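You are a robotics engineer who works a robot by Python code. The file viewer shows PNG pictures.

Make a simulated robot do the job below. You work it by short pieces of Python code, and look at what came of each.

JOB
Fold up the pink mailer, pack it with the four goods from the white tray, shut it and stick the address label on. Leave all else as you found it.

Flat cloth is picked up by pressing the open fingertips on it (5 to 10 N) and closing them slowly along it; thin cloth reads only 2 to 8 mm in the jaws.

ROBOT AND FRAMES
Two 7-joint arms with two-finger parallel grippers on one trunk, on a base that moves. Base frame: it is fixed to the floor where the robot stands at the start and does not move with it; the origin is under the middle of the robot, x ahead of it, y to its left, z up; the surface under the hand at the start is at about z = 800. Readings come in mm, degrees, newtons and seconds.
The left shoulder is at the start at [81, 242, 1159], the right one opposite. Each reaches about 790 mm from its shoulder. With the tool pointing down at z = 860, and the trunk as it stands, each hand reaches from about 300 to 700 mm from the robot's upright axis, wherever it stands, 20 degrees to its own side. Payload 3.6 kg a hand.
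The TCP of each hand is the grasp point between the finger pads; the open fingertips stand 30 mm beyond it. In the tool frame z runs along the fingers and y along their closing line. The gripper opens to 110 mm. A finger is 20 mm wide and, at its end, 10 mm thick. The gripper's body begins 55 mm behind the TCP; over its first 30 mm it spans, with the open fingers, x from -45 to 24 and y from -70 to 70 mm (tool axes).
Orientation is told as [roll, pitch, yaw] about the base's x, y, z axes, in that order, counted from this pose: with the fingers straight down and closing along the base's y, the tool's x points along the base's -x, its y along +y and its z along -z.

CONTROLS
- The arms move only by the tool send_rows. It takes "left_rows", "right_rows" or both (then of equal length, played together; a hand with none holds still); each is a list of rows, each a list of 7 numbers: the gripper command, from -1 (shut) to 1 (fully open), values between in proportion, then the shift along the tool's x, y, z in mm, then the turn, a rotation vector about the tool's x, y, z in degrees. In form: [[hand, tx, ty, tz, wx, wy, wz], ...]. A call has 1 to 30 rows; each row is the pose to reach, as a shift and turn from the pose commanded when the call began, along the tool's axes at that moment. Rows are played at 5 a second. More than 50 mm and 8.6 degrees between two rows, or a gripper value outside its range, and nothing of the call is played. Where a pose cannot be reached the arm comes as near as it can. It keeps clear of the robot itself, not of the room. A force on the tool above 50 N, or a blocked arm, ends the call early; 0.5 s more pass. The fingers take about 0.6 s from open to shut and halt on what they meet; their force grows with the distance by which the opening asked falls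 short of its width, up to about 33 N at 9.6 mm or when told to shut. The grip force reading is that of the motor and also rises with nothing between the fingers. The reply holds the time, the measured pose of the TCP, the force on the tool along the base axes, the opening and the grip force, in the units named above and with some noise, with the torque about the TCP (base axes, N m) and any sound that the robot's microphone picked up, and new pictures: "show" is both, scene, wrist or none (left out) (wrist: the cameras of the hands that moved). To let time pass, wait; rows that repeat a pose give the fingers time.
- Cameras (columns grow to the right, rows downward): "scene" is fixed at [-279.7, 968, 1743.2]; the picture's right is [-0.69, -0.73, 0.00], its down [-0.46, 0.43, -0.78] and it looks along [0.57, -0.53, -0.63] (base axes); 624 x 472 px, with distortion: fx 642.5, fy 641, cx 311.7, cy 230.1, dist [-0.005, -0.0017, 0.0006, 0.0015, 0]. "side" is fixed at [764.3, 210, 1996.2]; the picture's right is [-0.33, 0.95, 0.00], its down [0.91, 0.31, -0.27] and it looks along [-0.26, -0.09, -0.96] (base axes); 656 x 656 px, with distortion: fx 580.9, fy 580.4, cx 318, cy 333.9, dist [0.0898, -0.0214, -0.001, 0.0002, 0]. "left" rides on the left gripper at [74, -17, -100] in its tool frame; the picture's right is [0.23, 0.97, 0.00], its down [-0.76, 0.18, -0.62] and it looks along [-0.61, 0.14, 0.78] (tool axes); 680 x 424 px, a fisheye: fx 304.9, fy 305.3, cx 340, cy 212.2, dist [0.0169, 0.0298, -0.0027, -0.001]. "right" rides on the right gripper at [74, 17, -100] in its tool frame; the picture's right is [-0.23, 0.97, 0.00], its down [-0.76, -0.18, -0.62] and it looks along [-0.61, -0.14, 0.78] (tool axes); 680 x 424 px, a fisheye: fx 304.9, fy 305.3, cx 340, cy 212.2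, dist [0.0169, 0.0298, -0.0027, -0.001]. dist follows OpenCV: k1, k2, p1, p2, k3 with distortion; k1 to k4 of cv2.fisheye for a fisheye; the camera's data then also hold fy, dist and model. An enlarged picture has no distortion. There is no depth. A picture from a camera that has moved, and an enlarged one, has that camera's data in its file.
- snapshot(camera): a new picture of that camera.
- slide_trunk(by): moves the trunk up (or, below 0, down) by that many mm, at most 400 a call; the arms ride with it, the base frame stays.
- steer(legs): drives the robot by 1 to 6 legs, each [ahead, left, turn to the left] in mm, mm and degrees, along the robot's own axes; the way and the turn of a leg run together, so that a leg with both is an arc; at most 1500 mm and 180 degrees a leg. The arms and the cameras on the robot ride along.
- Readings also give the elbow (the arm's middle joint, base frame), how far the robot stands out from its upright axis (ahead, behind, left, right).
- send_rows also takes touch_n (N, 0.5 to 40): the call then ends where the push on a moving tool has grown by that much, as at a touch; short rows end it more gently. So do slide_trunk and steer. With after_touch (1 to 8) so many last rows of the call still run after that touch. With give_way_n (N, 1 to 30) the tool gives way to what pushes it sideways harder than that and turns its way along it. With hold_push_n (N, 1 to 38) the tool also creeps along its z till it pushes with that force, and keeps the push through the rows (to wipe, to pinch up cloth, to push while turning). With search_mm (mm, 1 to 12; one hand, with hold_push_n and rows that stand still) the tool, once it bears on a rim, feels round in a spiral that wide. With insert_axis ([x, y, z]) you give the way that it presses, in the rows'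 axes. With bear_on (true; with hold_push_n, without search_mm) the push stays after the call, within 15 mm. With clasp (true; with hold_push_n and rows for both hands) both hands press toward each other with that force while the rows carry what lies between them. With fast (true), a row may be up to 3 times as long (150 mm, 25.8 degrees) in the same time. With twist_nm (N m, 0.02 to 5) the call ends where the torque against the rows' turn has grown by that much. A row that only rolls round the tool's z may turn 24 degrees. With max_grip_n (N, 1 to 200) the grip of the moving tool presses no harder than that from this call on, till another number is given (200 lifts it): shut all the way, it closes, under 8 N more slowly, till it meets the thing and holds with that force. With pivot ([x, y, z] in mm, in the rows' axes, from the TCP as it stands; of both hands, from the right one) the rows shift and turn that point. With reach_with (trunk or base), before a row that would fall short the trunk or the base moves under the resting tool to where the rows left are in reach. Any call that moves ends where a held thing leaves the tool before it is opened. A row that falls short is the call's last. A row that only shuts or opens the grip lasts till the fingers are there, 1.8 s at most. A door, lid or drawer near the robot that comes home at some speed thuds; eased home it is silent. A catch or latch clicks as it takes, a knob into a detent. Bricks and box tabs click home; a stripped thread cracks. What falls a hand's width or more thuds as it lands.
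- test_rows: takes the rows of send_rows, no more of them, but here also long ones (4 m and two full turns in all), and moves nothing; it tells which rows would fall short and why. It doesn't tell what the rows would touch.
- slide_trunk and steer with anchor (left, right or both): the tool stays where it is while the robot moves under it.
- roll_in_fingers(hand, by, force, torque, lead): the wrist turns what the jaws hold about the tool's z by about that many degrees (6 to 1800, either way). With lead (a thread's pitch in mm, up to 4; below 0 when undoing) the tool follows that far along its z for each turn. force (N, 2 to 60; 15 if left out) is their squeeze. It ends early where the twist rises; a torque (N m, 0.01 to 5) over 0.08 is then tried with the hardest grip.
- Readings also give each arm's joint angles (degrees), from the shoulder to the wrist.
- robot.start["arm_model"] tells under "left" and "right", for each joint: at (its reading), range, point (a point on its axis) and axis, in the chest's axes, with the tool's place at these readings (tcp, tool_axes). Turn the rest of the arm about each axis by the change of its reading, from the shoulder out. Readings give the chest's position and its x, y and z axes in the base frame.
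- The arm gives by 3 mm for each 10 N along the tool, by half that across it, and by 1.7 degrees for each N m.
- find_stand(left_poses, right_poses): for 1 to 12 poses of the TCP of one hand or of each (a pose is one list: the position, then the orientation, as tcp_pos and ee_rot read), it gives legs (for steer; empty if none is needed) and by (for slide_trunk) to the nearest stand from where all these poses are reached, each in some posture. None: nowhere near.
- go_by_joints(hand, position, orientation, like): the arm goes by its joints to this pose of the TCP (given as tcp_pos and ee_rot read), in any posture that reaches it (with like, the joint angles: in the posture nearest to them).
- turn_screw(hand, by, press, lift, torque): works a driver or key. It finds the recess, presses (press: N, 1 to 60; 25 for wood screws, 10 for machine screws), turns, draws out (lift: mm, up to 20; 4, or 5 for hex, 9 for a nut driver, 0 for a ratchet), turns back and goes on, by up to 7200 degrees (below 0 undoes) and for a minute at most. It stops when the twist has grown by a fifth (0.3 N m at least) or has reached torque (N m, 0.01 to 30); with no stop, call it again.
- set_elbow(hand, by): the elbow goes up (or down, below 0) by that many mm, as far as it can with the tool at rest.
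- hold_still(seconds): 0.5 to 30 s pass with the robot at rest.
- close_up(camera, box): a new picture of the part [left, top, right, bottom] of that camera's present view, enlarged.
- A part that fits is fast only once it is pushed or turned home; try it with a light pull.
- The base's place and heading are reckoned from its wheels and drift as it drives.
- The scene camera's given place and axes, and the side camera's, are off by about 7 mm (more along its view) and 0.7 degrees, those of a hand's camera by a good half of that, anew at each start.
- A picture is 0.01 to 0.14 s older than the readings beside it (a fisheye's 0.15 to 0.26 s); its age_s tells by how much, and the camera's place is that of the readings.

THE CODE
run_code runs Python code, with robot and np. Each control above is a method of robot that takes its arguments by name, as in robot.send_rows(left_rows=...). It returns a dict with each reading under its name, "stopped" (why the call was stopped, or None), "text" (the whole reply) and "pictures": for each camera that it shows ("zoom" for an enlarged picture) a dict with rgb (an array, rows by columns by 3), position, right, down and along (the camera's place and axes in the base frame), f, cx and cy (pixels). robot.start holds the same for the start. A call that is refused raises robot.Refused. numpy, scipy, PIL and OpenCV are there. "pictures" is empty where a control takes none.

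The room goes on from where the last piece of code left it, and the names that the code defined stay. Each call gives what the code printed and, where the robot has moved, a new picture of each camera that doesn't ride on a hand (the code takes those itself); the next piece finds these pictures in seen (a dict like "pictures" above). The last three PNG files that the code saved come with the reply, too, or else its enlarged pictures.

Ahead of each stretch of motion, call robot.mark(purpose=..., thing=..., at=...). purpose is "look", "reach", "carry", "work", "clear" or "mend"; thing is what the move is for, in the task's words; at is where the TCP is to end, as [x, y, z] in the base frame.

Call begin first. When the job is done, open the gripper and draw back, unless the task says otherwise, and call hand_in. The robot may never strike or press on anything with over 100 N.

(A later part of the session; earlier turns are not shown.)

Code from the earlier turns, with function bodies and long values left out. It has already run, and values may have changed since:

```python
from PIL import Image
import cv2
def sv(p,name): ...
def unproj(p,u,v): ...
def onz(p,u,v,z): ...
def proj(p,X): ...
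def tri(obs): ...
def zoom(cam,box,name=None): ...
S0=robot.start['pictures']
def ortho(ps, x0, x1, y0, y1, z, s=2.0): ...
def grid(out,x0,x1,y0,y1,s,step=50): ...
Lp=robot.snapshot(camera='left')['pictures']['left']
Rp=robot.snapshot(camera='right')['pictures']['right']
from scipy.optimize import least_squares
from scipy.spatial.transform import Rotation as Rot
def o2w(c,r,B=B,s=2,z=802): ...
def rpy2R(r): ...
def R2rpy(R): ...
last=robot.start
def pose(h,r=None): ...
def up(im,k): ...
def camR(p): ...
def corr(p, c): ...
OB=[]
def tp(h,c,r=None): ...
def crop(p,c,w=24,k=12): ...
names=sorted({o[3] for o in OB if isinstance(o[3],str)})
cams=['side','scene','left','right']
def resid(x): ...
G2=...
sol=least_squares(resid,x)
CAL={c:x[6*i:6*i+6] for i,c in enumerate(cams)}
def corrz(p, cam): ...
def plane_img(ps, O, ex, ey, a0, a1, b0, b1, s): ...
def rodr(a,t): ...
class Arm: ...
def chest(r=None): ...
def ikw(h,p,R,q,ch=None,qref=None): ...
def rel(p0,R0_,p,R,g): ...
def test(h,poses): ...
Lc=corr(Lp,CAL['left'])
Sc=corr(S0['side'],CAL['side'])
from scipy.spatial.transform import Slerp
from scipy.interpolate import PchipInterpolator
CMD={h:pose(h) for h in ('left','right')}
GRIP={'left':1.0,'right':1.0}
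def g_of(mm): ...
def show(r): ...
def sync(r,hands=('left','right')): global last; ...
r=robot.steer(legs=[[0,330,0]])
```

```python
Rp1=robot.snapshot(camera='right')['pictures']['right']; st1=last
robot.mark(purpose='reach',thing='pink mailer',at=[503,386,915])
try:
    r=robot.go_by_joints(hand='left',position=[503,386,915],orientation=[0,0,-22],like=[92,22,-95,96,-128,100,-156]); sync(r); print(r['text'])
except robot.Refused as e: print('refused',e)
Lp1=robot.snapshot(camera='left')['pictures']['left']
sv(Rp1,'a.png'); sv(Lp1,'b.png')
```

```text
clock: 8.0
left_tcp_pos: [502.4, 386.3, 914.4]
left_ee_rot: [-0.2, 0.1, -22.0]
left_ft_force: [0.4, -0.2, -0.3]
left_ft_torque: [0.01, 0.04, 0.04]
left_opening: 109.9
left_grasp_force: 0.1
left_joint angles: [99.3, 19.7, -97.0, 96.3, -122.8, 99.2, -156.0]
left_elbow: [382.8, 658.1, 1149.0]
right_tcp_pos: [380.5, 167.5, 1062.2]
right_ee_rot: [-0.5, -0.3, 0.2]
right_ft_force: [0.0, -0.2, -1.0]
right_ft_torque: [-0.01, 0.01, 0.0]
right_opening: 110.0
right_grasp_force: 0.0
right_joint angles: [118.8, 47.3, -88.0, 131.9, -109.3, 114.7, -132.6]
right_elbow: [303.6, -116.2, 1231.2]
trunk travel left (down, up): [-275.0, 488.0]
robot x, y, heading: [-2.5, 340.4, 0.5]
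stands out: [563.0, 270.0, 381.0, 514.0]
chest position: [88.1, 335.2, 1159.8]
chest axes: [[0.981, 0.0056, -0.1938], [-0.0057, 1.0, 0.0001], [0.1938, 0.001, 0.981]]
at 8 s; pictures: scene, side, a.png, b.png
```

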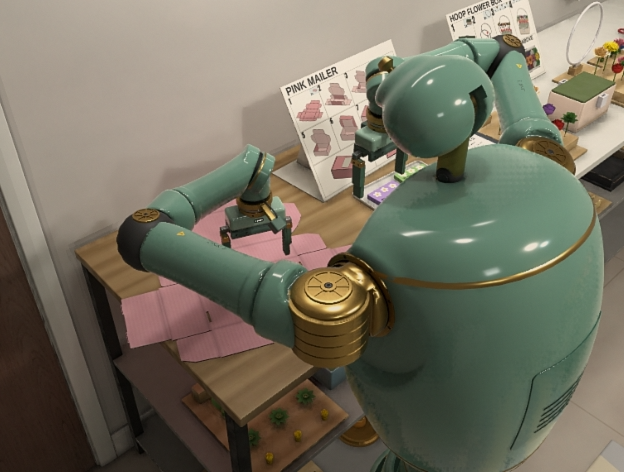

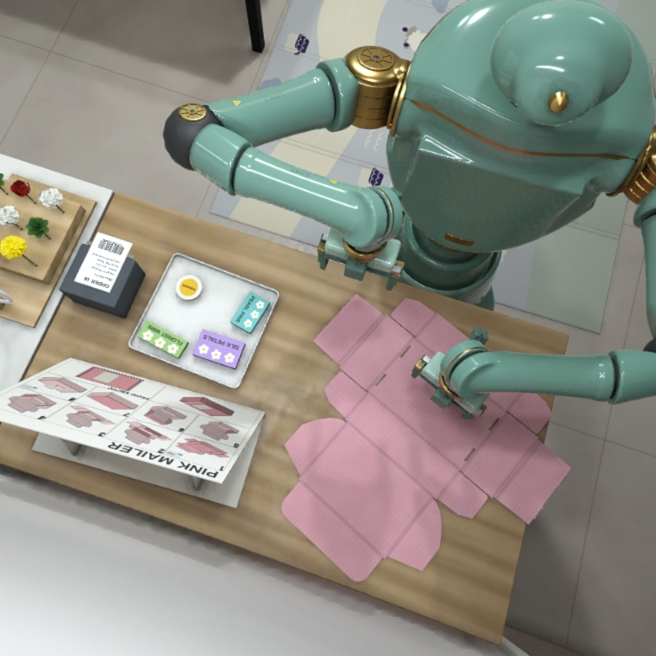

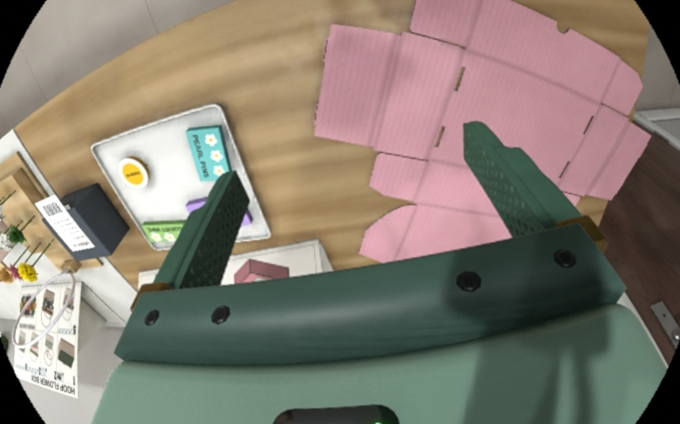

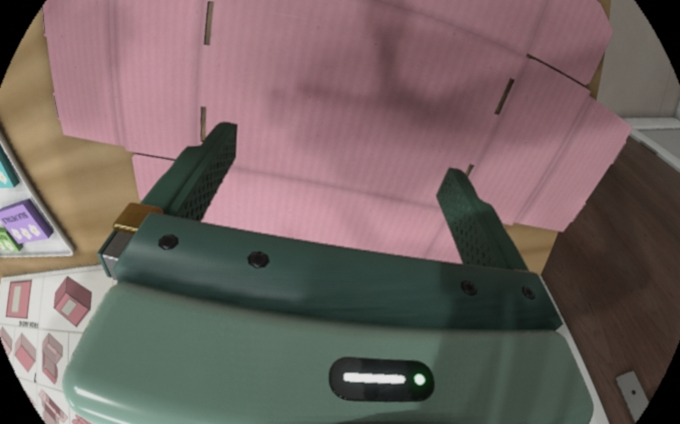

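```python
ZT=798.8; TH=2.6   # table top, board thickness
def mir(poly): return [(-u,v) for u,v in poly]
ear=[(117.5,80),(186,80),(189.5,83.3),(189.5,133.2),(165,146),(117.5,149.3)]
flap=[(110,154),(120,156),(131,161),(142,169),(153,181),(164,197),(175.5,217),(175.5,271),(110,294)]
PAN={'base':(None,None,[(120.5,76.3),(120.5,-76.3),(-120.5,-76.3),(-120.5,76.3)]),
'front':('base',((0,-76.3),(0,-1)),[(117.5,-76.3),(117.5,-151.3),(11,-151.3),(8,-143.5),(0,-140.3),(-8,-143.5),(-11,-151.3),(-117.5,-151.3),(-117.5,-76.3)]),
'back':('base',((0,76.3),(0,1)),[(117.5,76.3),(117.5,151.3),(-117.5,151.3),(-117.5,76.3)]),
'lid':('back',((0,151.3),(0,1)),[(110,151.3),(110,301.5),(-110,301.5),(-110,151.3)]),
'tuck':('lid',((0,301.5),(0,1)),[(105,301.5),(105,347.5),(103.3,356),(98.6,363),(91.4,367.8),(83,369.5),(-83,369.5),(-91.4,367.8),(-98.6,363),(-103.3,356),(-105,347.5),(-105,301.5)])}
for s,n in ((1,'L'),(-1,'R')):
    m=(lambda P:[(s*u,v) for u,v in P])
    PAN['eb'+n]=('back',((s*117.5,0),(s,0)),m(ear)); PAN['ef'+n]=('front',((s*117.5,0),(s,0)),m([(u,-v) for u,v in ear]))
    PAN['fl'+n]=('lid',((s*110,0),(s,0)),m(flap))
    PAN['out'+n]=('base',((s*120.5,0),(s,0)),m([(120.5,77.5),(196,77.5),(196,-77.5),(120.5,-77.5)]))
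    PAN['sp'+n]=('out'+n,((s*196,0),(s,0)),m([(196,73.7),(202.5,73.5),(202.5,-73.5),(196,-73.7)]))
    PAN['in'+n]=('sp'+n,((s*202.5,0),(s,0)),m([(202.5,73.5),(275.3,70.4),(275.3,55),(278,53),(278,27),(275.3,25.5),(275.3,-25.5),(278,-27),(278,-53),(275.3,-55),(275.3,-70.4),(202.5,-73.5)]))
SLOTS=[[(s*111.5,t*24.5),(s*116.3,t*24.5),(s*116.3,t*56),(s*111.5,t*56)] for s in (1,-1) for t in (1,-1)]
BOX=dict(x=502.8,y=383.8,yaw=-22.46); ANG={k:0.0 for k in PAN}
def bax(b=None):
    b=b or BOX; a=np.radians(b['yaw']); return np.array([-np.sin(a),np.cos(a),0]),np.array([np.cos(a),np.sin(a),0])
def W(u,v,h,b=None):
    b=b or BOX; eu,ev=bax(b); return np.array([b['x'],b['y'],ZT])+u*eu+v*ev+np.array([0,0,h])
def toB(p,b=None):
    b=b or BOX; eu,ev=bax(b); d=np.array(p,float)-[b['x'],b['y'],ZT]; return np.stack([d@eu,d@ev,d[...,2]],-1)
def panT(k,ang,b=None):
    # maps flat world points to folded ones
    par,hg,_=PAN[k]
    if par is None: return np.eye(3),np.zeros(3)
    Rp_,tp_=panT(par,ang,b); eu,ev=bax(b)
    o=W(*hg[0],TH/2,b); d=hg[1][0]*eu+hg[1][1]*ev; a=np.cross(d,[0,0,1.])
    R=rodr(a,np.radians(ang.get(k,0))); return Rp_@R,Rp_@(o-R@o)+tp_
def pp(k,u,v,h=None,ang=None,b=None):
    R,t=panT(k,ang or ANG,b); return R@W(u,v,TH/2 if h is None else h,b)+t
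def outlines(ang=None,b=None,h=None,keys=None):
    ang=ang or ANG; h=TH if h is None else h; out={}
    for k in (keys or PAN):
        R,t=panT(k,ang,b); out[k]=np.array([W(u,v,h,b) for u,v in PAN[k][2]])@R.T+t
    if not keys or 'base' in keys:
        for i,sl in enumerate(SLOTS): out['s%d'%i]=np.array([W(u,v,TH,b) for u,v in sl])
    return out
def dens(P,step=6):
    Q=[]
    for a,b_ in zip(P,np.roll(P,-1,0)):
        n=max(1,int(np.linalg.norm(b_-a)/step)); Q+=[a+(b_-a)*i/n for i in range(n)]
    return np.array(Q)
def overlay(p,k=2,ang=None,b=None,h=None,extra=None,keys=None,col=(0,255,255)):
    im=up(p['rgb'],k).copy()
    for nm,P in outlines(ang,b,h,keys).items():
        Q=dens(P); d=(Q-p['position']); ok=d@p['along']>0.15*np.linalg.norm(d,axis=1)
        for q in (proj(p,Q)[ok]+0.5)*k-0.5:
            if 0<=q[0]<im.shape[1]-1 and 0<=q[1]<im.shape[0]-1: cv2.circle(im,(int(round(q[0])),int(round(q[1]))),1,col,-1)
    if extra is not None:
        for q in (proj(p,extra)+0.5)*k-0.5: cv2.drawMarker(im,(int(round(q[0])),int(round(q[1]))),(255,0,0),0,9,1)
    return im
def save(im,n): Image.fromarray(im).save(n)
def pads(h,r=None):
    o=(r or last)[h+'_opening']/2
    return np.array([tp(h,(sx*9.5,sy*o,30),r) for sy in (1,-1) for sx in (1,-1)])
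save(overlay(corr(Lp1,CAL['left']),extra=pads('left')),'a.png'); save(overlay(corr(Rp1,CAL['right'])),'b.png')
z1=zoom('scene',[205,190,315,273]); save(overlay(corr(z1,CAL['scene']),extra=pads('left')),'c.png')
```

```text
at 8 s; pictures: a.png, b.png, c.png
```

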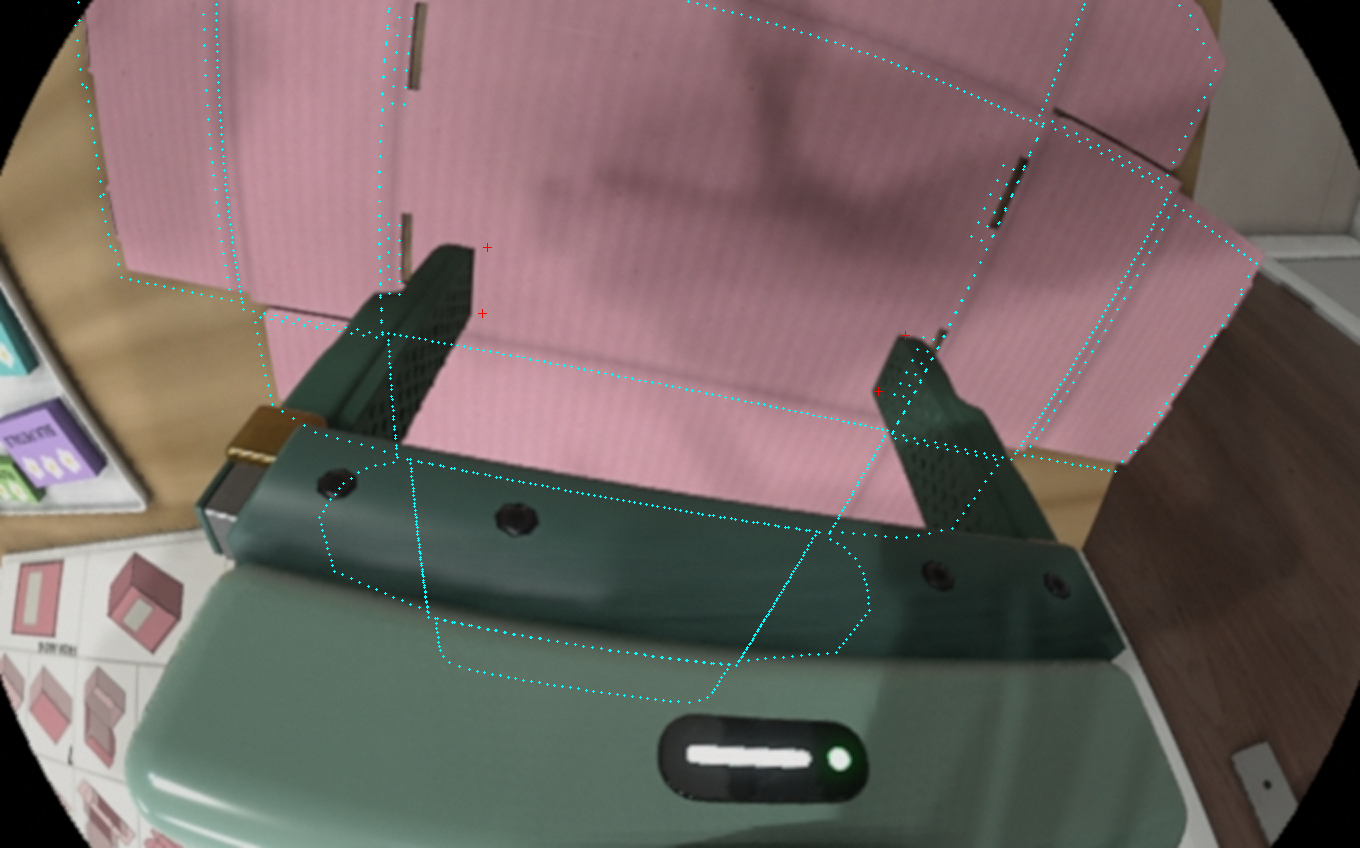

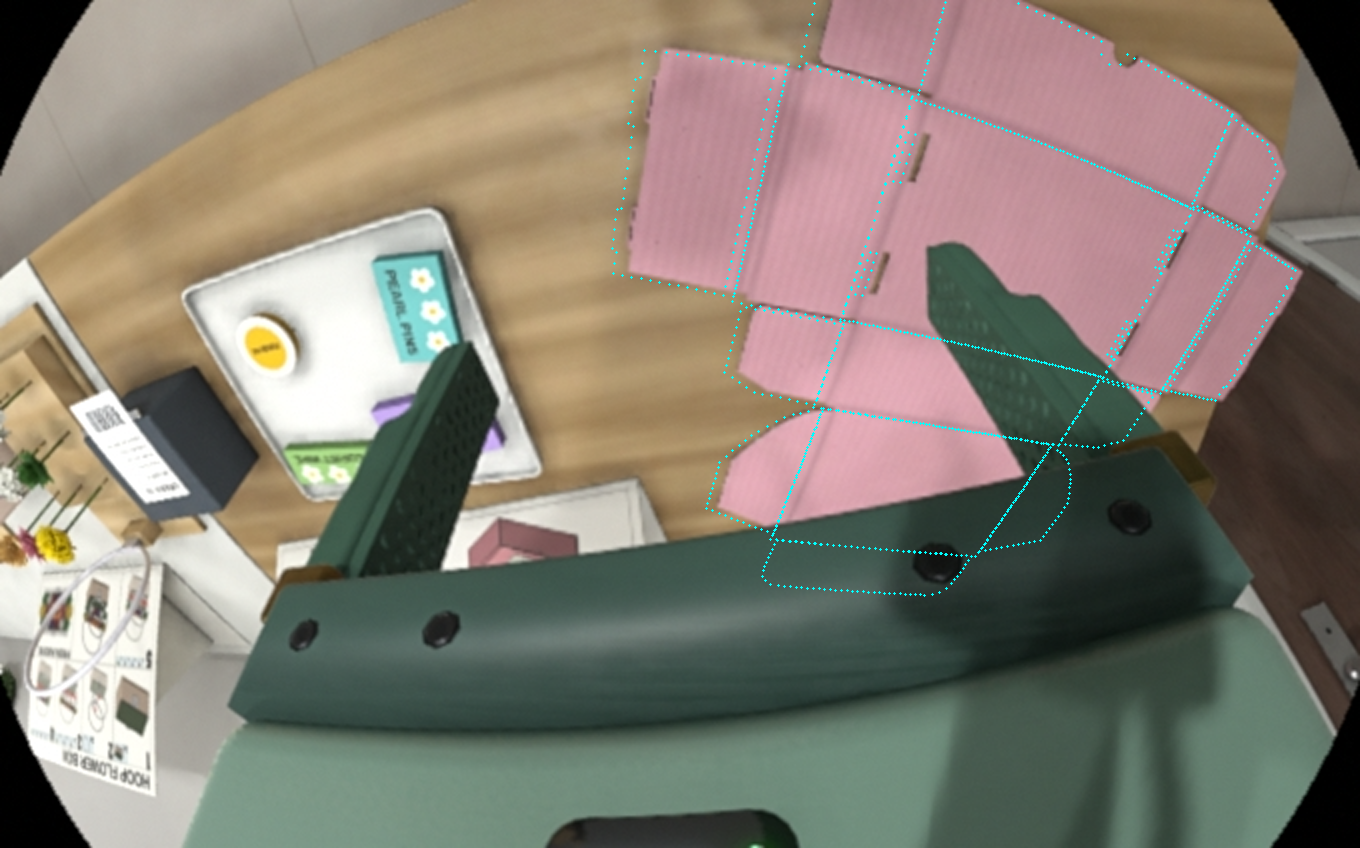

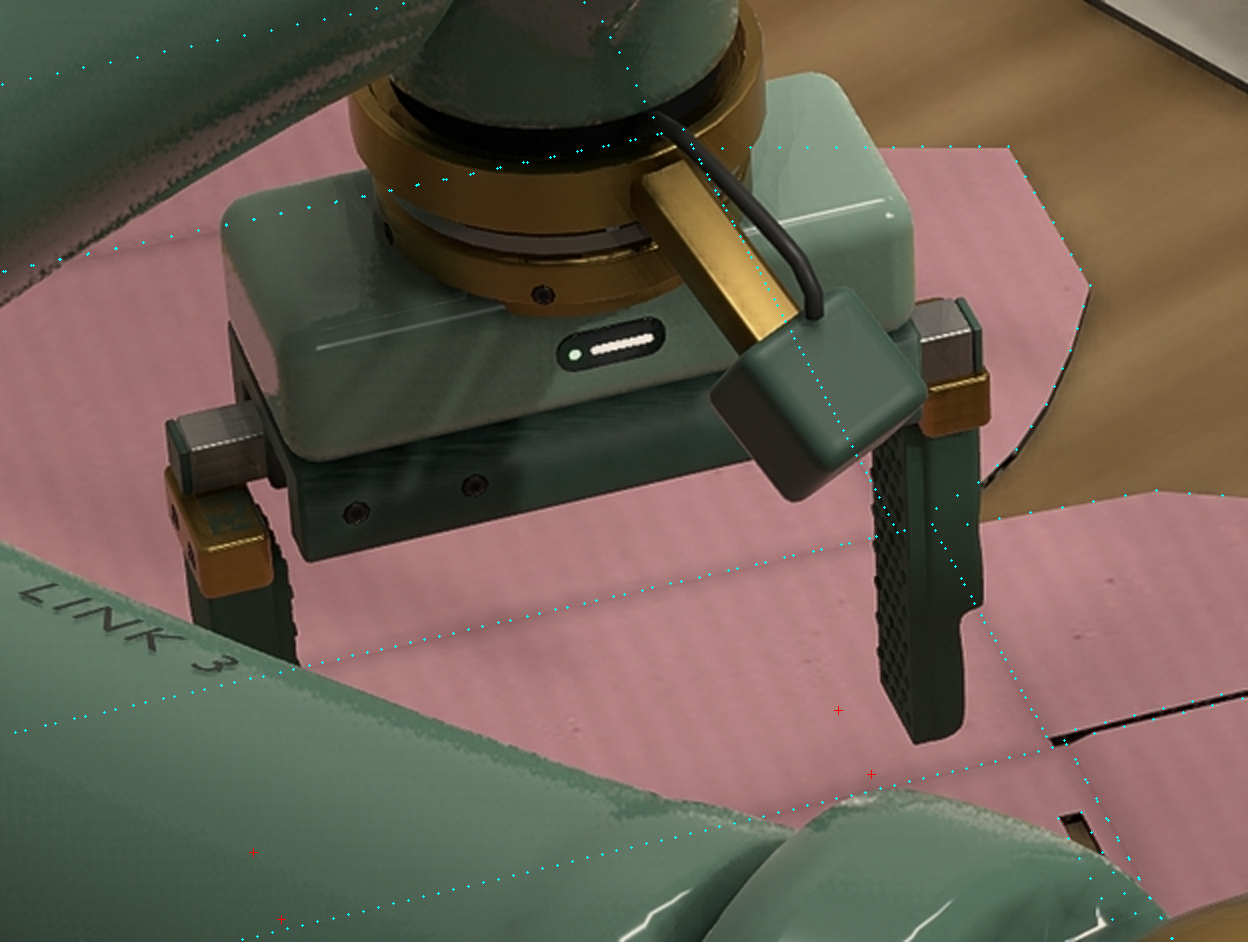

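```python
def intool(h,p,r):
    x_,R_=pose(h,r); return (R_.T@(p['position']-x_)).round(2),(R_.T@camR(p)).round(4).T.tolist()
print(intool('left',S0['left'],robot.start)); print(intool('left',Lp,robot.start)); print(intool('left',Lp1,last))
print(intool('right',S0['right'],robot.start)); print(intool('right',Rp,robot.start)); print(intool('right',Rp1,st1))
for i in range(3):
    p=robot.snapshot(camera='left')['pictures']['left']; print(p['position'],p['along'])
for i in range(2):
    p=robot.snapshot(camera='right')['pictures']['right']; print(p['position'],p['along'],intool('right',p,last))
```

```text
(array([ 73.52, -15.09, -99.41]), [[0.2261, 0.9741, -0.0026], [-0.761, 0.175, -0.6245], [-0.6079, 0.1432, 0.7809]])
(array([ 73.52, -15.09, -99.41]), [[0.2261, 0.9741, -0.0026], [-0.761, 0.175, -0.6245], [-0.6079, 0.1432, 0.7809]])
(array([  73.64,  -17.41, -101.51]), [[0.2282, 0.9736, 0.0007], [-0.7614, 0.1788, -0.6232], [-0.6069, 0.1418, 0.7821]])
(array([  75.48,   17.54, -100.96]), [[-0.2266, 0.9739, 0.0012], [-0.7625, -0.1767, -0.6225], [-0.6061, -0.1419, 0.7826]])
(array([  75.48,   17.54, -100.96]), [[-0.2266, 0.9739, 0.0012], [-0.7625, -0.1767, -0.6225], [-0.6061, -0.1419, 0.7826]])
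(array([  73.81,   18.76, -100.32]), [[-0.2252, 0.9743, 0.0006], [-0.7635, -0.1762, -0.6213], [-0.6053, -0.1404, 0.7835]])
[ 427.9  398.  1016.1] [ 0.6135 -0.0979 -0.7836]
[ 427.9  398.  1016.1] [ 0.6135 -0.0979 -0.7836]
[ 427.9  398.  1016.1] [ 0.6135 -0.0979 -0.7836]
[ 306.7  186.3 1162.8] [ 0.6104 -0.1456 -0.7786] (array([  73.21,   18.18, -101.15]), [[-0.2254, 0.9743, 0.0011], [-0.7631, -0.1758, -0.622], [-0.6058, -0.1409, 0.783]])
[ 306.7  186.3 1162.8] [ 0.6104 -0.1456 -0.7786] (array([  73.21,   18.18, -101.15]), [[-0.2254, 0.9743, 0.0011], [-0.7631, -0.1758, -0.622], [-0.6058, -0.1409, 0.783]])
at 8 s; pictures: none, as the robot has not moved
```

```python
NOM={'left':np.array([74,-17,-100.]),'right':np.array([74,17,-100.])}
NOMR={'left':np.array([[0.2272,0.9739,0],[-0.7615,0.1777,-0.6232],[-0.6069,0.1416,0.782]]).T,'right':np.array([[-0.2262,0.9741,0],[-0.763,-0.1772,-0.6218],[-0.6057,-0.1407,0.7832]]).T}
def toolpose_from_cam(h,p):
    R=camR(p)@NOMR[h].T; U,_,Vt=np.linalg.svd(R); R=U@Vt; return p['position']-R@NOM[h],R
OB=[o for o in OB if not (o[0] in('left','right') and not isinstance(o[3],str))]
for cam,pp_,px,c in G2:
    x_,R_=toolpose_from_cam(cam,pp_); OB.append((cam,pp_,np.array(px),x_+R_@np.array(c,float),1.0))
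OBN=[]  # after the drive: cam, picture, pixel, (u,v) on the blank
for (a,b_),uv in [((414,89),(-113.9,-24.5)),((406,213),(-113.9,24.5)),((407,283),(-113.9,56)),((1024,158),(113.9,-56)),((996,228),(113.9,-24.5)),((943,329),(113.9,24.5)),((127,269),(-275.3,70.4)),((1124,463),(275.3,70.4)),((1264,260),(275.3,-70.4)),((1227,60),(189.5,-133.2))]:
    OBN.append(('left',Lp1,(np.array([a,b_])-.5)/2,uv,1.0))
for (a,b_),uv in [((664,48),(-275.3,-70.4)),((629,272),(-275.3,70.4)),((919,158),(-113.9,-40.3)),((880,273),(-113.9,40.3)),((1177,249),(113.9,-40.3)),((1128,339),(113.9,40.3)),((1303,270),(275.3,-70.4)),((1222,400),(275.3,70.4)),((1286,171),(189.5,-133.2)),((765,392),(-165,146)),((738,373),(-189.5,133.2)),((719,509),(-175.5,271)),((821,63),(-189.5,-83.3))]:
    OBN.append(('right',Rp1,(np.array([a,b_])-.5)/2,uv,1.0))
xl,Rl=toolpose_from_cam('left',Lp1); xl=(xl+pose('left')[0])/2
GN=[('scene',z1,(np.array(px)-.5)/2,xl+Rl@np.array(c,float),2.5) for px,c in (((915,744),(9.5,-55,30)),((881,680),(-9.5,-55,30)))]
def drift(X,D,inv=False):
    Rz=rodr(np.array([0,0,1.]),np.radians(D[2])); c0=np.array([500,380,0.]); t=np.array([D[0],D[1],0])
    return (Rz.T@(X-c0-t)+c0) if inv else (Rz@(X-c0)+c0+t)
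def resid2(xx):
    x=xx[:-3]; D=xx[-3:]; r=list(resid(x))
    C={c:x[6*i:6*i+6] for i,c in enumerate(cams)}; z=x[24]; P={k:x[25+2*i:27+2*i] for i,k in enumerate(names)}
    cen=(P['s1']+P['s2']+P['s3']+P['s4'])/4; ud=(P['lib']-P['rib']+P['lob']-P['rob']+P['lof']-P['rof']); ud/=np.linalg.norm(ud); vd=np.array([ud[1],-ud[0]])
    for cam,pp_,px,uv,sg in OBN: r+=list((proj(corr(pp_,C[cam]),drift(np.r_[cen+uv[0]*ud+uv[1]*vd,z],D))[0]-px)/sg)
    for cam,pp_,px,X,sg in GN: r+=list((proj(corr(pp_,C[cam]),drift(X,D,True))[0]-px)/sg)
    resid2.b=(cen,vd)
    return np.array(r)
sol=least_squares(resid2,np.r_[sol.x[:25+2*len(names)],-3,10,0]); xx=sol.x; resid2(xx)
CAL={c:xx[6*i:6*i+6] for i,c in enumerate(cams)}; DR=xx[-3:]
print({c:v.round(2) for c,v in CAL.items()},xx[24],DR,np.sqrt(np.mean(sol.fun**2)))
print(sol.fun[-50:].round(1))
cen,vd=resid2.b; cN=drift(np.r_[cen,0],DR); BOX=dict(x=cN[0],y=cN[1],yaw=np.degrees(np.arctan2(vd[1],vd[0]))+DR[2]); print(BOX)
def fix(p,cam):
    q=corr(p,CAL[cam])
    if cam in('side','scene'):
        Rz=rodr(np.array([0,0,1.]),np.radians(DR[2])); q['position']=drift(q['position'],DR)
        for k in('right','down','along'): q[k]=Rz@q[k]
    return q
def snap(cam): return fix(robot.snapshot(camera=cam)['pictures'][cam],cam)
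def zm(cam,box): return fix(zoom(cam,box),cam)
def zat(cam,X,w=110):
    c=proj(fix(S0[cam],cam),X)[0]; H_,W_=S0[cam]['rgb'].shape[:2]; hh=w*H_/W_
    l=np.clip(c[0]-w/2,0,W_-w); t=np.clip(c[1]-hh/2,0,H_-hh); return zm(cam,[l,t,l+w,t+hh])
ZT=xx[24]-TH
save(overlay(fix(Lp1,'left'),extra=pads('left')),'a.png')
```

```text
{'side': array([-0.08,  0.77,  6.91, -0.04,  0.4 ,  0.12]), 'scene': array([  7.71,   0.77, -18.46,   0.07,  -0.21,  -0.52]), 'left': array([-1.04,  5.15, -2.49,  0.18, -0.34,  0.3 ]), 'right': array([-3.66,  2.89,  6.61,  0.31, -0.21,  0.1 ])} 800.7652574623507 [-0.71789116  8.43072744  0.03252821] 0.688231856771483
[ 0.6  1.1  1.5  0.7  0.5  0.8  0.4  0.7 -1.4  0.9  0.9  0.6  1.   0.3
  1.5  1.   1.4 -1.7  0.3  2.1 -1.1  0.3 -0.3 -0.1 -0.3 -0.4 -0.1 -0.1
 -1.  -0.3 -0.  -0.7 -0.7 -0.3  0.1 -0.6 -1.  -0.3  1.2 -0.8  0.2 -1.
 -0.3 -0.8 -1.5 -3.5 -1.5 -0.3 -1.4 -0.2]
{'x': np.float64(501.5864954710858), 'y': np.float64(393.57357667210675), 'yaw': np.float64(-22.4667375364406)}
at 8 s; pictures: a.png
```

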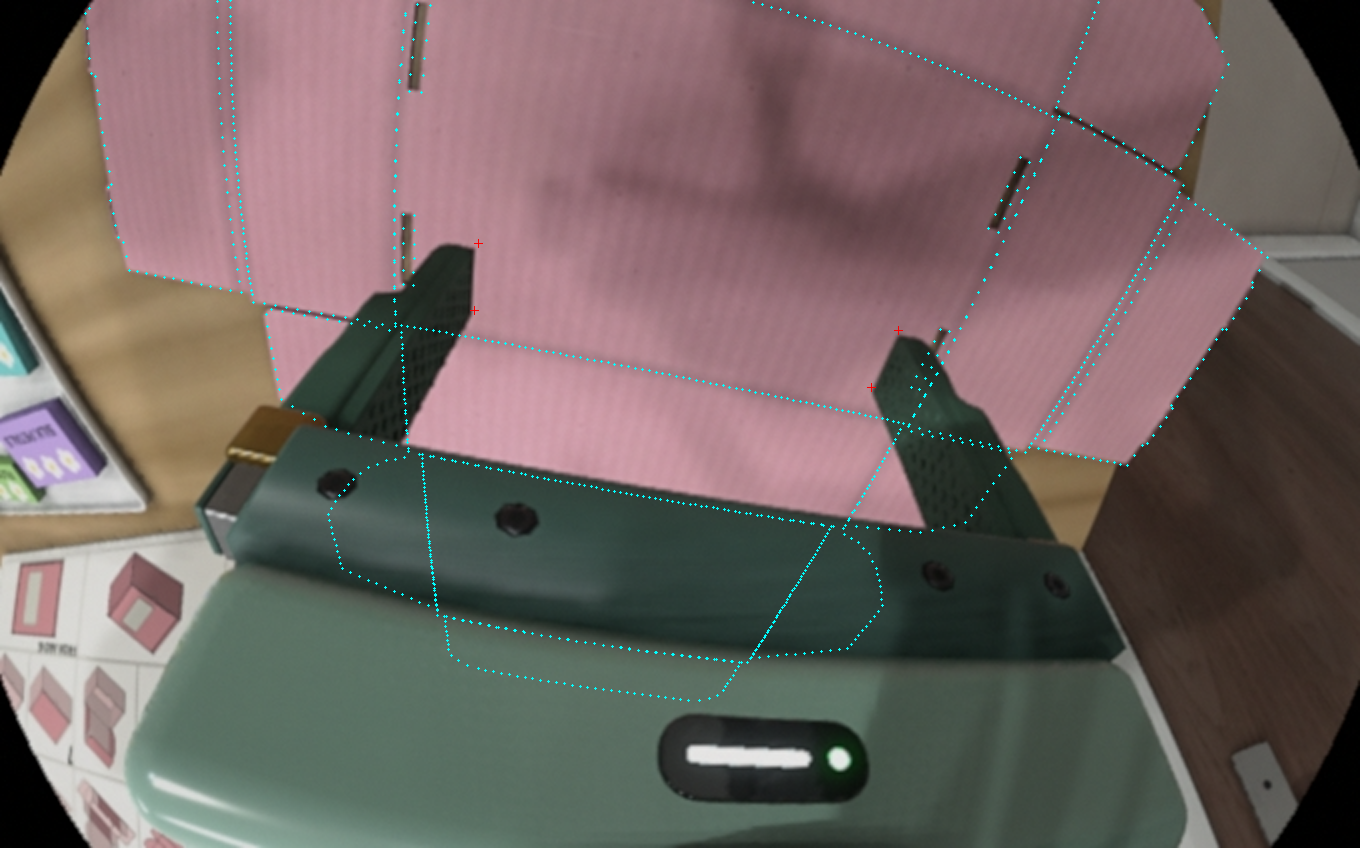

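```python
def rang(A,B_): return np.degrees(np.linalg.norm(Rot.from_matrix(A.T@B_).as_rotvec()))
def path(h,wps,v=200,w=35,n=None,ease=True,start=None):
    # wps: (position, R or None, grip or None); smooth path from the commanded pose, 5 rows a second
    p0,Rr,g0=start or (CMD[h][0],CMD[h][1],GRIP[h]); Ps=[np.array(p0,float)];Rs=[Rr];Gs=[g0]
    for wp in wps:
        wp=tuple(wp)+(None,)*(3-len(wp))
        Ps.append(np.array(wp[0],float) if wp[0] is not None else Ps[-1]); Rs.append(wp[1] if wp[1] is not None else Rs[-1]); Gs.append(wp[2] if wp[2] is not None else Gs[-1])
    dt=[max(np.linalg.norm(Ps[i+1]-Ps[i])/v,rang(Rs[i],Rs[i+1])/w,abs(Gs[i+1]-Gs[i])*0.2,1e-3) for i in range(len(wps))]
    t=np.r_[0,np.cumsum(dt)]; T=t[-1]
    fp=PchipInterpolator(t,np.array(Ps)); sl=Slerp(t,Rot.from_matrix(np.array(Rs)))
    N=n or max(1,int(np.ceil(T*5))+(1 if ease and T>0.4 else 0))
    while True:
        s=np.arange(1,N+1)/N
        if ease and N>=3:
            a=min(0.3,1.5/N); s=np.where(s<a,s*s/(2*a),np.where(s>1-a,(1-a)-(1-s)**2/(2*a),s-a/2))/(1-a)
        tt=np.clip(s*T,0,T); out=[(fp(x),sl(x).as_matrix(),float(np.interp(x,t,Gs))) for x in tt]
        prev=[(Ps[0],Rs[0])]+[(o[0],o[1]) for o in out]
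        if all(np.linalg.norm(prev[i+1][0]-prev[i][0])<48 and rang(prev[i][1],prev[i+1][1])<8.3 for i in range(N)): return out
        N+=1
def both(L,R_,vl=200,vr=200,w=35):
    n=max(len(path('left',L,vl,w)),len(path('right',R_,vr,w))); a=path('left',L,vl,w,n); b=path('right',R_,vr,w,n); return a,b
def mkrows(L,R_):
    D={'left':L,'right':R_}; n=max(len(v) for v in D.values() if v); kw={}
    for h,v in D.items():
        if v:
            v=list(v)+[v[-1]]*(n-len(v)); kw[h+'_rows']=[[float(a) for a in rel(*CMD[h],*q)] for q in v]
    return kw
def check(L=None,R=None):
    def sub(v):
        if not v or len(v)<=30: return v
        return [v[i] for i in np.linspace(0,len(v)-1,30).round().astype(int)]
    if L and R:
        n=max(len(L),len(R)); L=list(L)+[L[-1]]*(n-len(L)); R=list(R)+[R[-1]]*(n-len(R))
    return robot.test_rows(**mkrows(sub(L),sub(R)))['text']
def send(L=None,R=None,quiet=False,**kw):
    global last
    n=max(len(v) for v in (L,R) if v)
    if L: L=list(L)+[L[-1]]*(n-len(L))
    if R: R=list(R)+[R[-1]]*(n-len(R))
    for i in range(0,n,30):
        l=L[i:i+30] if L else None; rr=R[i:i+30] if R else None
        r=robot.send_rows(**mkrows(l,rr),**kw); last=r
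        for h,v in (('left',l),('right',rr)):
            if v:
                GRIP[h]=v[-1][2]
                CMD[h]=(np.array(v[-1][0]),v[-1][1])
                if r['stopped'] or 'hold_push_n' in kw or 'give_way_n' in kw:
                    pm,Rm=pose(h,r); CMD[h]=(pm,v[-1][1] if rang(v[-1][1],Rm)<0.8 else Rm)
        if r['stopped']: break
    if not quiet: show(r)
    return r
def Y(yaw,pitch=0,roll=0): return rpy2R([roll,pitch,yaw])
RL=Y(BOX['yaw'])
robot.mark(purpose='reach',thing='pink mailer',at=W(0,0,32).tolist())
send(L=path('left',[(W(0,0,42),RL)],v=120))
r=send(L=path('left',[(W(0,0,24),RL)],v=15,ease=False),touch_n=4)
```

```text
t=9.6 stopped=None
 left: [502.2, 393.2, 838.0] rot [0.1, 0.0, -22.5] F [-0.1, 0.4, -0.1] T [0.03, 0.0, -0.02] open 109.9 gf 0.1 dcmd [0.6, -0.4, -2.2]
 right: [380.5, 167.6, 1062.3] rot [-0.6, -0.2, 0.1] F [0.0, 0.1, 0.3] T [0.0, -0.03, -0.01] open 110.0 gf 0.1 dcmd [0.0, 0.1, 0.1]
  | left joints allow a turn about the tool's z of: [20.0, -350.0]
t=11.0 stopped=stopped in row 5 (left hand): the force on the tool changed by as much as was asked; the commanded pose now lies on the row's line, as far along as the tool got
 left: [502.0, 394.7, 834.5] rot [0.0, 0.0, -22.5] F [0.9, -0.4, -0.5] T [-0.03, -0.02, 0.02] open 109.9 gf 0.1 dcmd [0.0, 0.0, 0.0]
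 right: [379.6, 166.1, 1062.0] rot [-0.6, -0.2, 0.1] F [-1.2, 0.8, -0.7] T [0.02, -0.03, 0.03] open 110.0 gf 0.1 dcmd [-0.9, -1.4, -0.2]
  | left joints allow a turn about the tool's z of: [20.0, -350.0]
  | stopped in row 5 (left hand): the force on the tool changed by as much as was asked; the commanded pose now lies on the row's line, as far along as the tool got
at 11 s; pictures: scene, side
```

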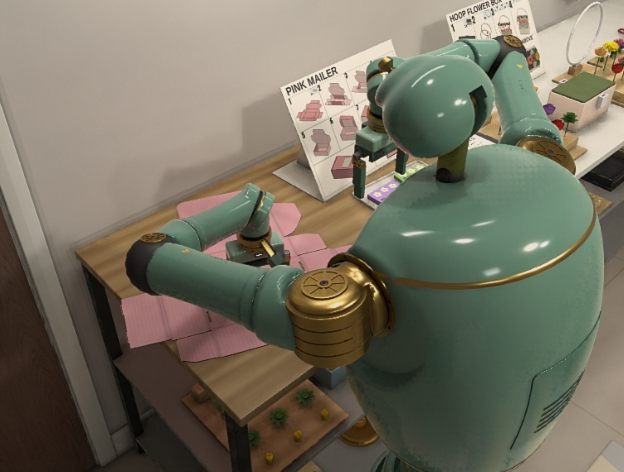

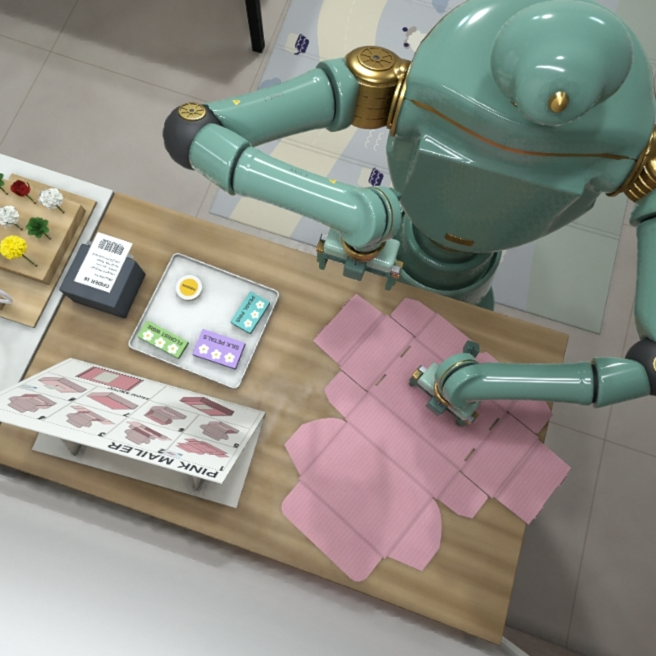

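```python
ZT=800.0; TH=3.0
CMD['left']=(np.array([BOX['x'],BOX['y'],834.2]),RL)
Lw=path('left',[(np.array([368,358,834.2]),Y(-9))],v=80)
Lw=[(CMD['left'][0],RL,1.0)]*3+Lw
print(check(L=Lw))
robot.mark(purpose='carry',thing='pink mailer',at=[368,358,833])
r=send(L=Lw,hold_push_n=10,bear_on=True)
```

```text
every row is in reach
t=14.0 stopped=None
 left: [370.0, 357.7, 832.9] rot [0.0, -0.1, -8.8] F [3.9, 0.8, 10.6] T [-0.17, -0.06, 0.06] open 109.6 gf 0.2 dcmd [0.0, 0.0, 0.0]
 right: [379.9, 166.0, 1061.9] rot [-0.6, -0.2, 0.1] F [-0.8, 0.2, 0.3] T [-0.01, 0.03, -0.01] open 110.0 gf 0.0 dcmd [-0.6, -1.5, -0.3]
  | left joints allow a turn about the tool's z of: [70.0, -310.0]
at 14 s; pictures: scene, side
```

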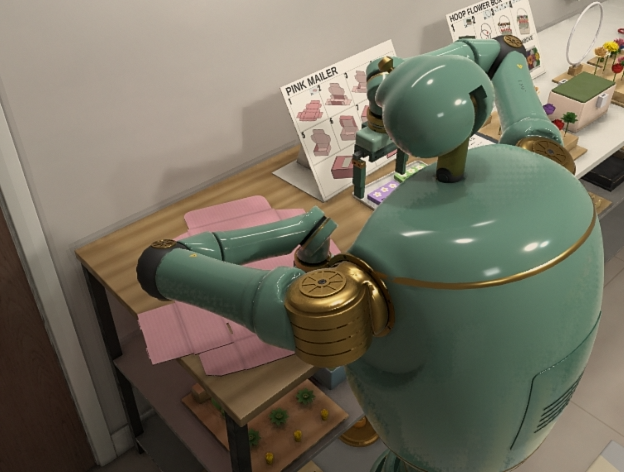

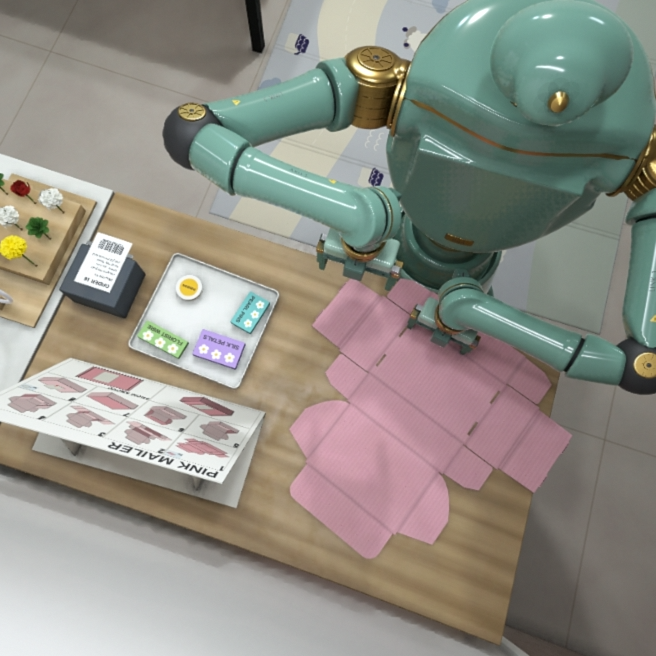

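```python
def pinkness(im):
    a=im.astype(np.float32)+1; r_,g_,b_=a[...,0],a[...,1],a[...,2]
    return (r_+b_-2*g_)/(r_+g_+b_)
def fitpts(obs,free,ang=None,b=None,prior=None,verbose=True):
    # obs: (picture, pixel, panel, (u,v) or (u,v,h)); free: names in BOX or ANG
    ang=dict(ang or ANG); b=dict(b or BOX); x0=np.array([b[k] if k in b else ang[k] for k in free],float)
    def setx(x):
        for k,v in zip(free,x): (b if k in b else ang)[k]=float(v)
    def f(x):
        setx(x); r=[]
        for p,px,k,uv in obs:
            X=pp(k,uv[0],uv[1],uv[2] if len(uv)>2 else TH/2,ang,b)
            r+=list((proj(p,X)[0]-np.array(px))*np.linalg.norm(X-p['position'])/p['f'])
        return np.r_[r,(x-x0)*0.01]
    s=least_squares(f,x0,loss='soft_l1'); setx(s.x)
    if verbose: print({k:round(float(v),1) for k,v in zip(free,s.x)},'res mm',np.round(np.linalg.norm(s.fun[:2*len(obs)].reshape(-1,2),axis=1),1))
    return ang,b
zA=zm('side',[270,265,590,585]); sv(zA,'a.png')
Lp2=snap('left'); save(up(Lp2['rgb'],2),'b.png')
```

```text
at 14 s; pictures: a.png, b.png
```

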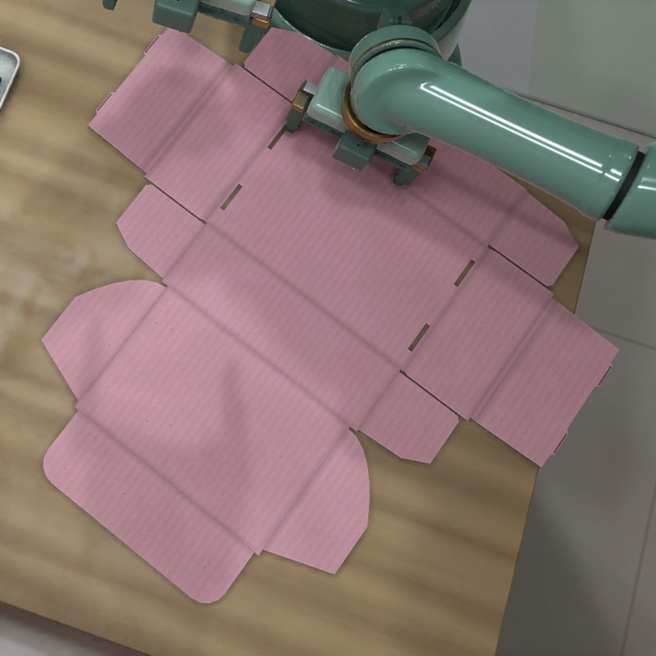

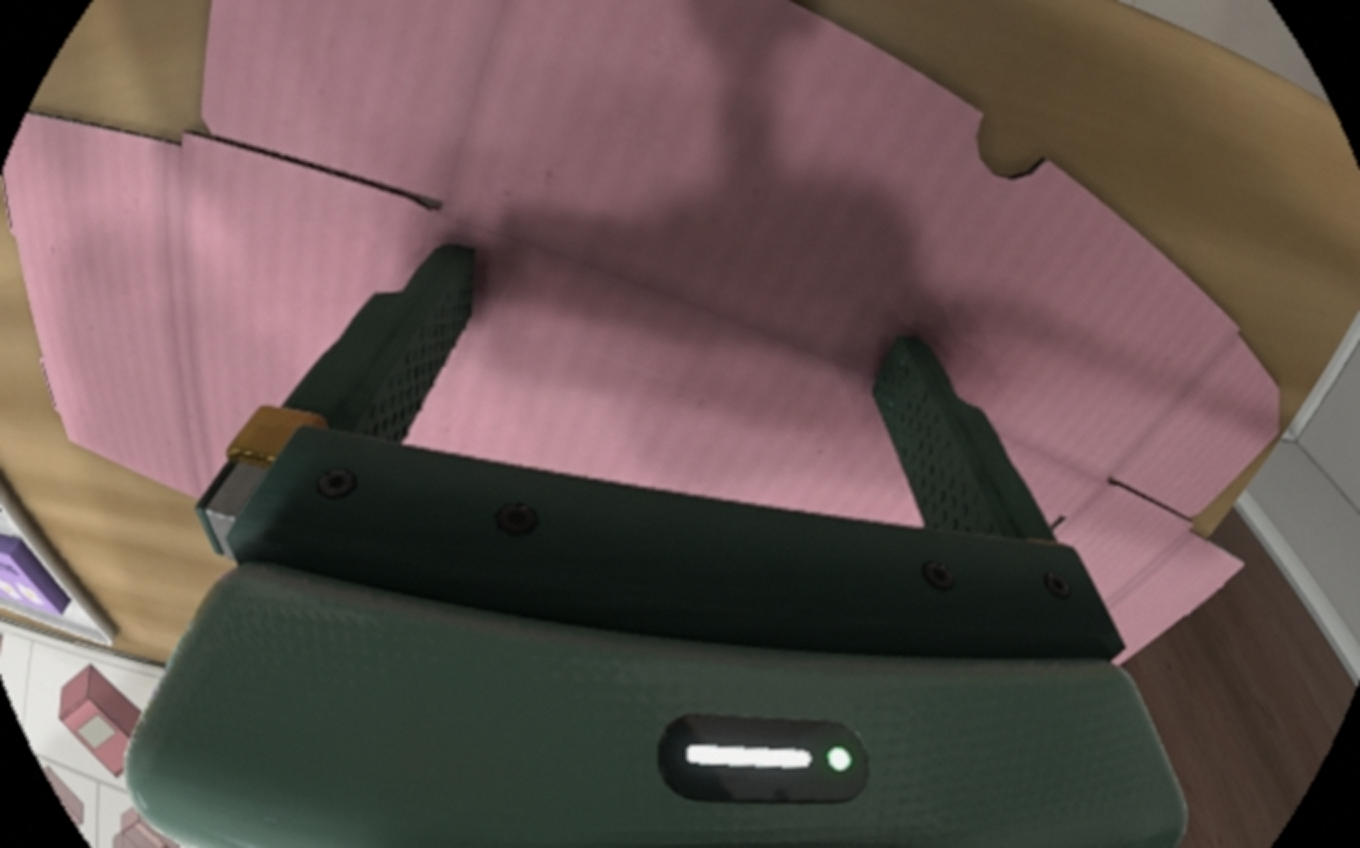

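```python
h2=lambda a,b:(np.array([a,b])-.5)/2
obs=[(zA,(88,125),'inR',(-275.3,70.4,3)),(zA,(619,350),'inL',(275.3,-70.4,3)),(zA,(543,467),'inL',(275.3,70.4,3)),(zA,(41,340),'flR',(-175.5,271,3)),(zA,(335,574),'flL',(175.5,271,3)),(zA,(579,245),'efL',(189.5,-133.2,3)),(zA,(231,197),'base',(-113.9,40.3,3)),(zA,(419,337),'base',(113.9,40.3,3))]
_,b1=fitpts(obs,['x','y','yaw'])
obs2=[(Lp2,h2(183,131),'outR',(-196,-77.5,3)),(Lp2,h2(69,439),'inR',(-275.3,70.4,3)),(Lp2,h2(1245,565),'inL',(275.3,-70.4,3)),(Lp2,h2(984,115),'front',(-11,-151.3,3)),(Lp2,h2(1045,159),'front',(11,-151.3,3)),(Lp2,h2(1239,329),'front',(117.5,-151.3,3))]
_,b2=fitpts(obs2,['x','y','yaw'])
BOX=b1; print(toB(pads('left')).round(1)); print(W(-131,297,0))
r=robot.hold_still(seconds=0.5) if False else None
```

```text
{'x': 455.1, 'y': 382.1, 'yaw': -19.2} res mm [0.1 0.6 1.2 0.4 0.5 1.6 0.8 0.3]
{'x': 455.9, 'y': 382.8, 'yaw': -19.3} res mm [1.7 1.5 1.6 0.7 1.  1.7]
[[   1.1  -91.6    2.9]
 [   4.6  -72.9    2.9]
 [-106.7  -71.7    2.9]
 [-103.2  -53.     2.9]]
[692.39419358 160.52379963 800.        ]
at 14 s; pictures: none, as the robot has not moved
```

```python
BOX=dict(x=455.4,y=382.4,yaw=-19.25)
RL=Y(BOX['yaw']); RR=Y(BOX['yaw']-19.3)
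pL=CMD['left'][0]
Lw,Rw=both([(pL+[3,0,10],None),(W(0,0,48),RL)],[(np.array([610,165,1050]),RR,-1.0)],vl=120,vr=200)
print(check(Lw,Rw))
robot.mark(purpose='reach',thing='pink mailer',at=W(0,0,48).tolist())
r=send(Lw,Rw)
r=robot.slide_trunk(by=-160,anchor='left'); sync(r,('right',)); print(r['text'])
```

```text
every row is in reach
t=16.6 stopped=None
 left: [454.6, 382.6, 845.1] rot [0.4, -0.1, -19.1] F [0.3, -0.1, 0.0] T [-0.03, 0.0, -0.03] open 109.9 gf 0.1 dcmd [-0.8, 0.2, -2.9]
 right: [608.7, 162.3, 1049.2] rot [0.1, 0.1, -38.4] F [-0.5, -0.3, -0.2] T [0.02, 0.0, -0.02] open 0.0 gf 25.3 dcmd [-1.3, -2.7, -0.8]
  | left joints allow a turn about the tool's z of: [30.0, -340.0]
  | right joints allow a turn about the tool's z of: [330.0, -30.0]
clock: 19.7
left_tcp_pos: [453.3, 383.2, 845.4]
left_ee_rot: [0.3, -0.3, -19.1]
left_ft_force: [0.1, 0.2, 0.4]
left_ft_torque: [0.02, 0.01, -0.01]
left_opening: 109.9
left_grasp_force: 0.1
left_joint angles: [118.5, 22.4, -87.6, 120.7, -119.1, 111.5, -137.3]
left_elbow: [443.5, 668.7, 1032.4]
right_tcp_pos: [607.8, 165.2, 890.4]
right_ee_rot: [0.0, -0.1, -38.4]
right_ft_force: [-0.5, 0.2, 0.4]
right_ft_torque: [-0.01, -0.01, 0.03]
right_opening: 0.0
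right_grasp_force: 25.2
right_joint angles: [132.3, 35.4, -102.2, 93.9, -108.3, 107.5, -118.9]
right_elbow: [403.4, -64.9, 1084.6]
trunk travel left (down, up): [-113.0, 650.0]
robot x, y, heading: [-2.5, 340.4, 0.5]
stands out: [662.0, 270.0, 389.0, 470.0]
chest position: [150.8, 336.0, 999.2]
chest axes: [[0.9252, 0.0053, -0.3794], [-0.0057, 1.0, 0.0], [0.3794, 0.0021, 0.9252]]
at 20 s; pictures: scene, side
```

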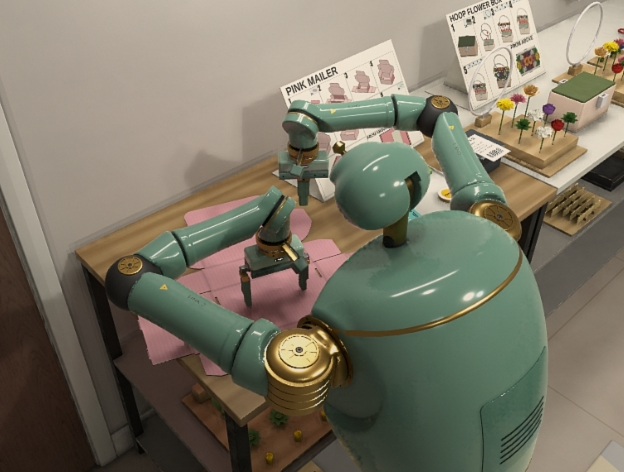

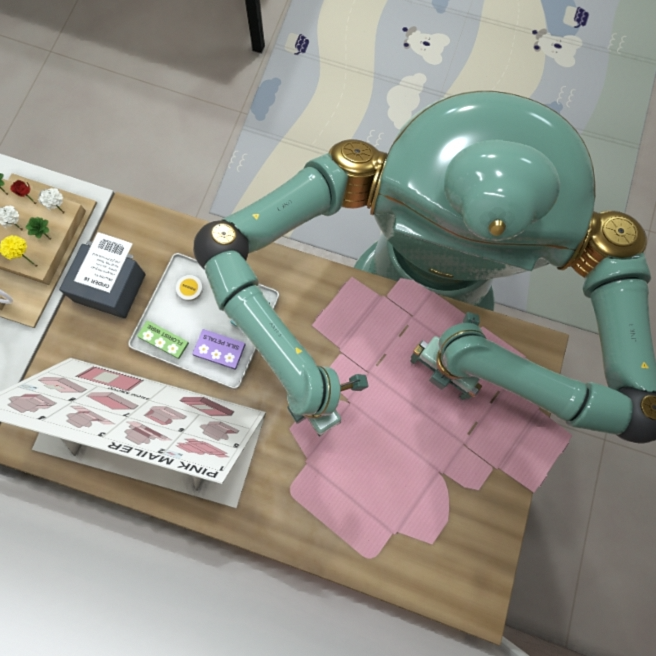

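```python
def settle(r=None,k=0.75,hands=('left','right')):
    r=r or last
    for h in hands:
        if np.linalg.norm(r[h+'_ft_force'])<2.2:
            pm,Rm=pose(h,r); CMD[h]=(CMD[h][0]+k*(pm-CMD[h][0]),Slerp([0,1],Rot.from_matrix([CMD[h][1],Rm]))(0.5).as_matrix())
settle()
eu,ev=bax(); ez=np.array([0,0,1.])
robot.mark(purpose='work',thing='pink mailer',at=W(0,0,33).tolist())
r=send(L=[(W(0,0,40),RL,1.0)]+[(W(0,0,36),RL,1.0)]*5,hold_push_n=15,bear_on=True)
nE=-0.331*eu+0.944*ev
C0=W(-133.5,285.75,0)
tgt=C0+nE*(10+7)+ez*(30+12)
Rw=path('right',[(tgt+[-20,0,25],RR),(tgt,RR)],v=140)
print(check(R=Rw+[(tgt-ez*13,RR,-1)]))
robot.mark(purpose='reach',thing='pink mailer',at=tgt.tolist())
r=send(R=Rw); settle(hands=('right',))
Rp2=snap('right'); save(overlay(Rp2,extra=pads('right')),'a.png')
z2=zat('side',C0); save(overlay(z2,extra=pads('right')),'b.png')
z3=zat('scene',C0); save(overlay(z3,extra=pads('right')),'c.png')
```

```text
t=21.1 stopped=None
 left: [456.7, 383.0, 831.4] rot [0.0, -0.3, -19.1] F [0.6, 2.8, 15.9] T [-0.13, 0.11, -0.04] open 109.4 gf 0.1 dcmd [0.0, 0.0, 0.0]
 right: [607.6, 165.7, 890.4] rot [0.0, -0.1, -38.4] F [-0.2, 0.0, -0.2] T [0.01, 0.03, 0.0] open 0.0 gf 25.4 dcmd [-0.2, 0.5, 0.0]
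  | left_mean force: [0.65, 3.21, 19.91]
  | right_mean force: [-0.12, -0.08, -0.11]
  | left joints allow a turn about the tool's z of: [30.0, -340.0]
every row is in reach
t=23.2 stopped=None
 left: [456.7, 382.9, 831.4] rot [0.0, -0.3, -19.1] F [0.2, 3.0, 15.4] T [-0.1, 0.13, 0.01] open 109.4 gf 0.0 dcmd [0.0, -0.1, 0.0]
 right: [695.6, 151.2, 840.7] rot [-0.1, 0.0, -38.9] F [0.6, 0.2, 1.0] T [0.02, -0.03, 0.02] open 0.0 gf 25.3 dcmd [1.1, -0.4, -1.3]
  | right joints allow a turn about the tool's z of: [330.0, -30.0]
at 23 s; pictures: scene, side, a.png, b.png, c.png
```

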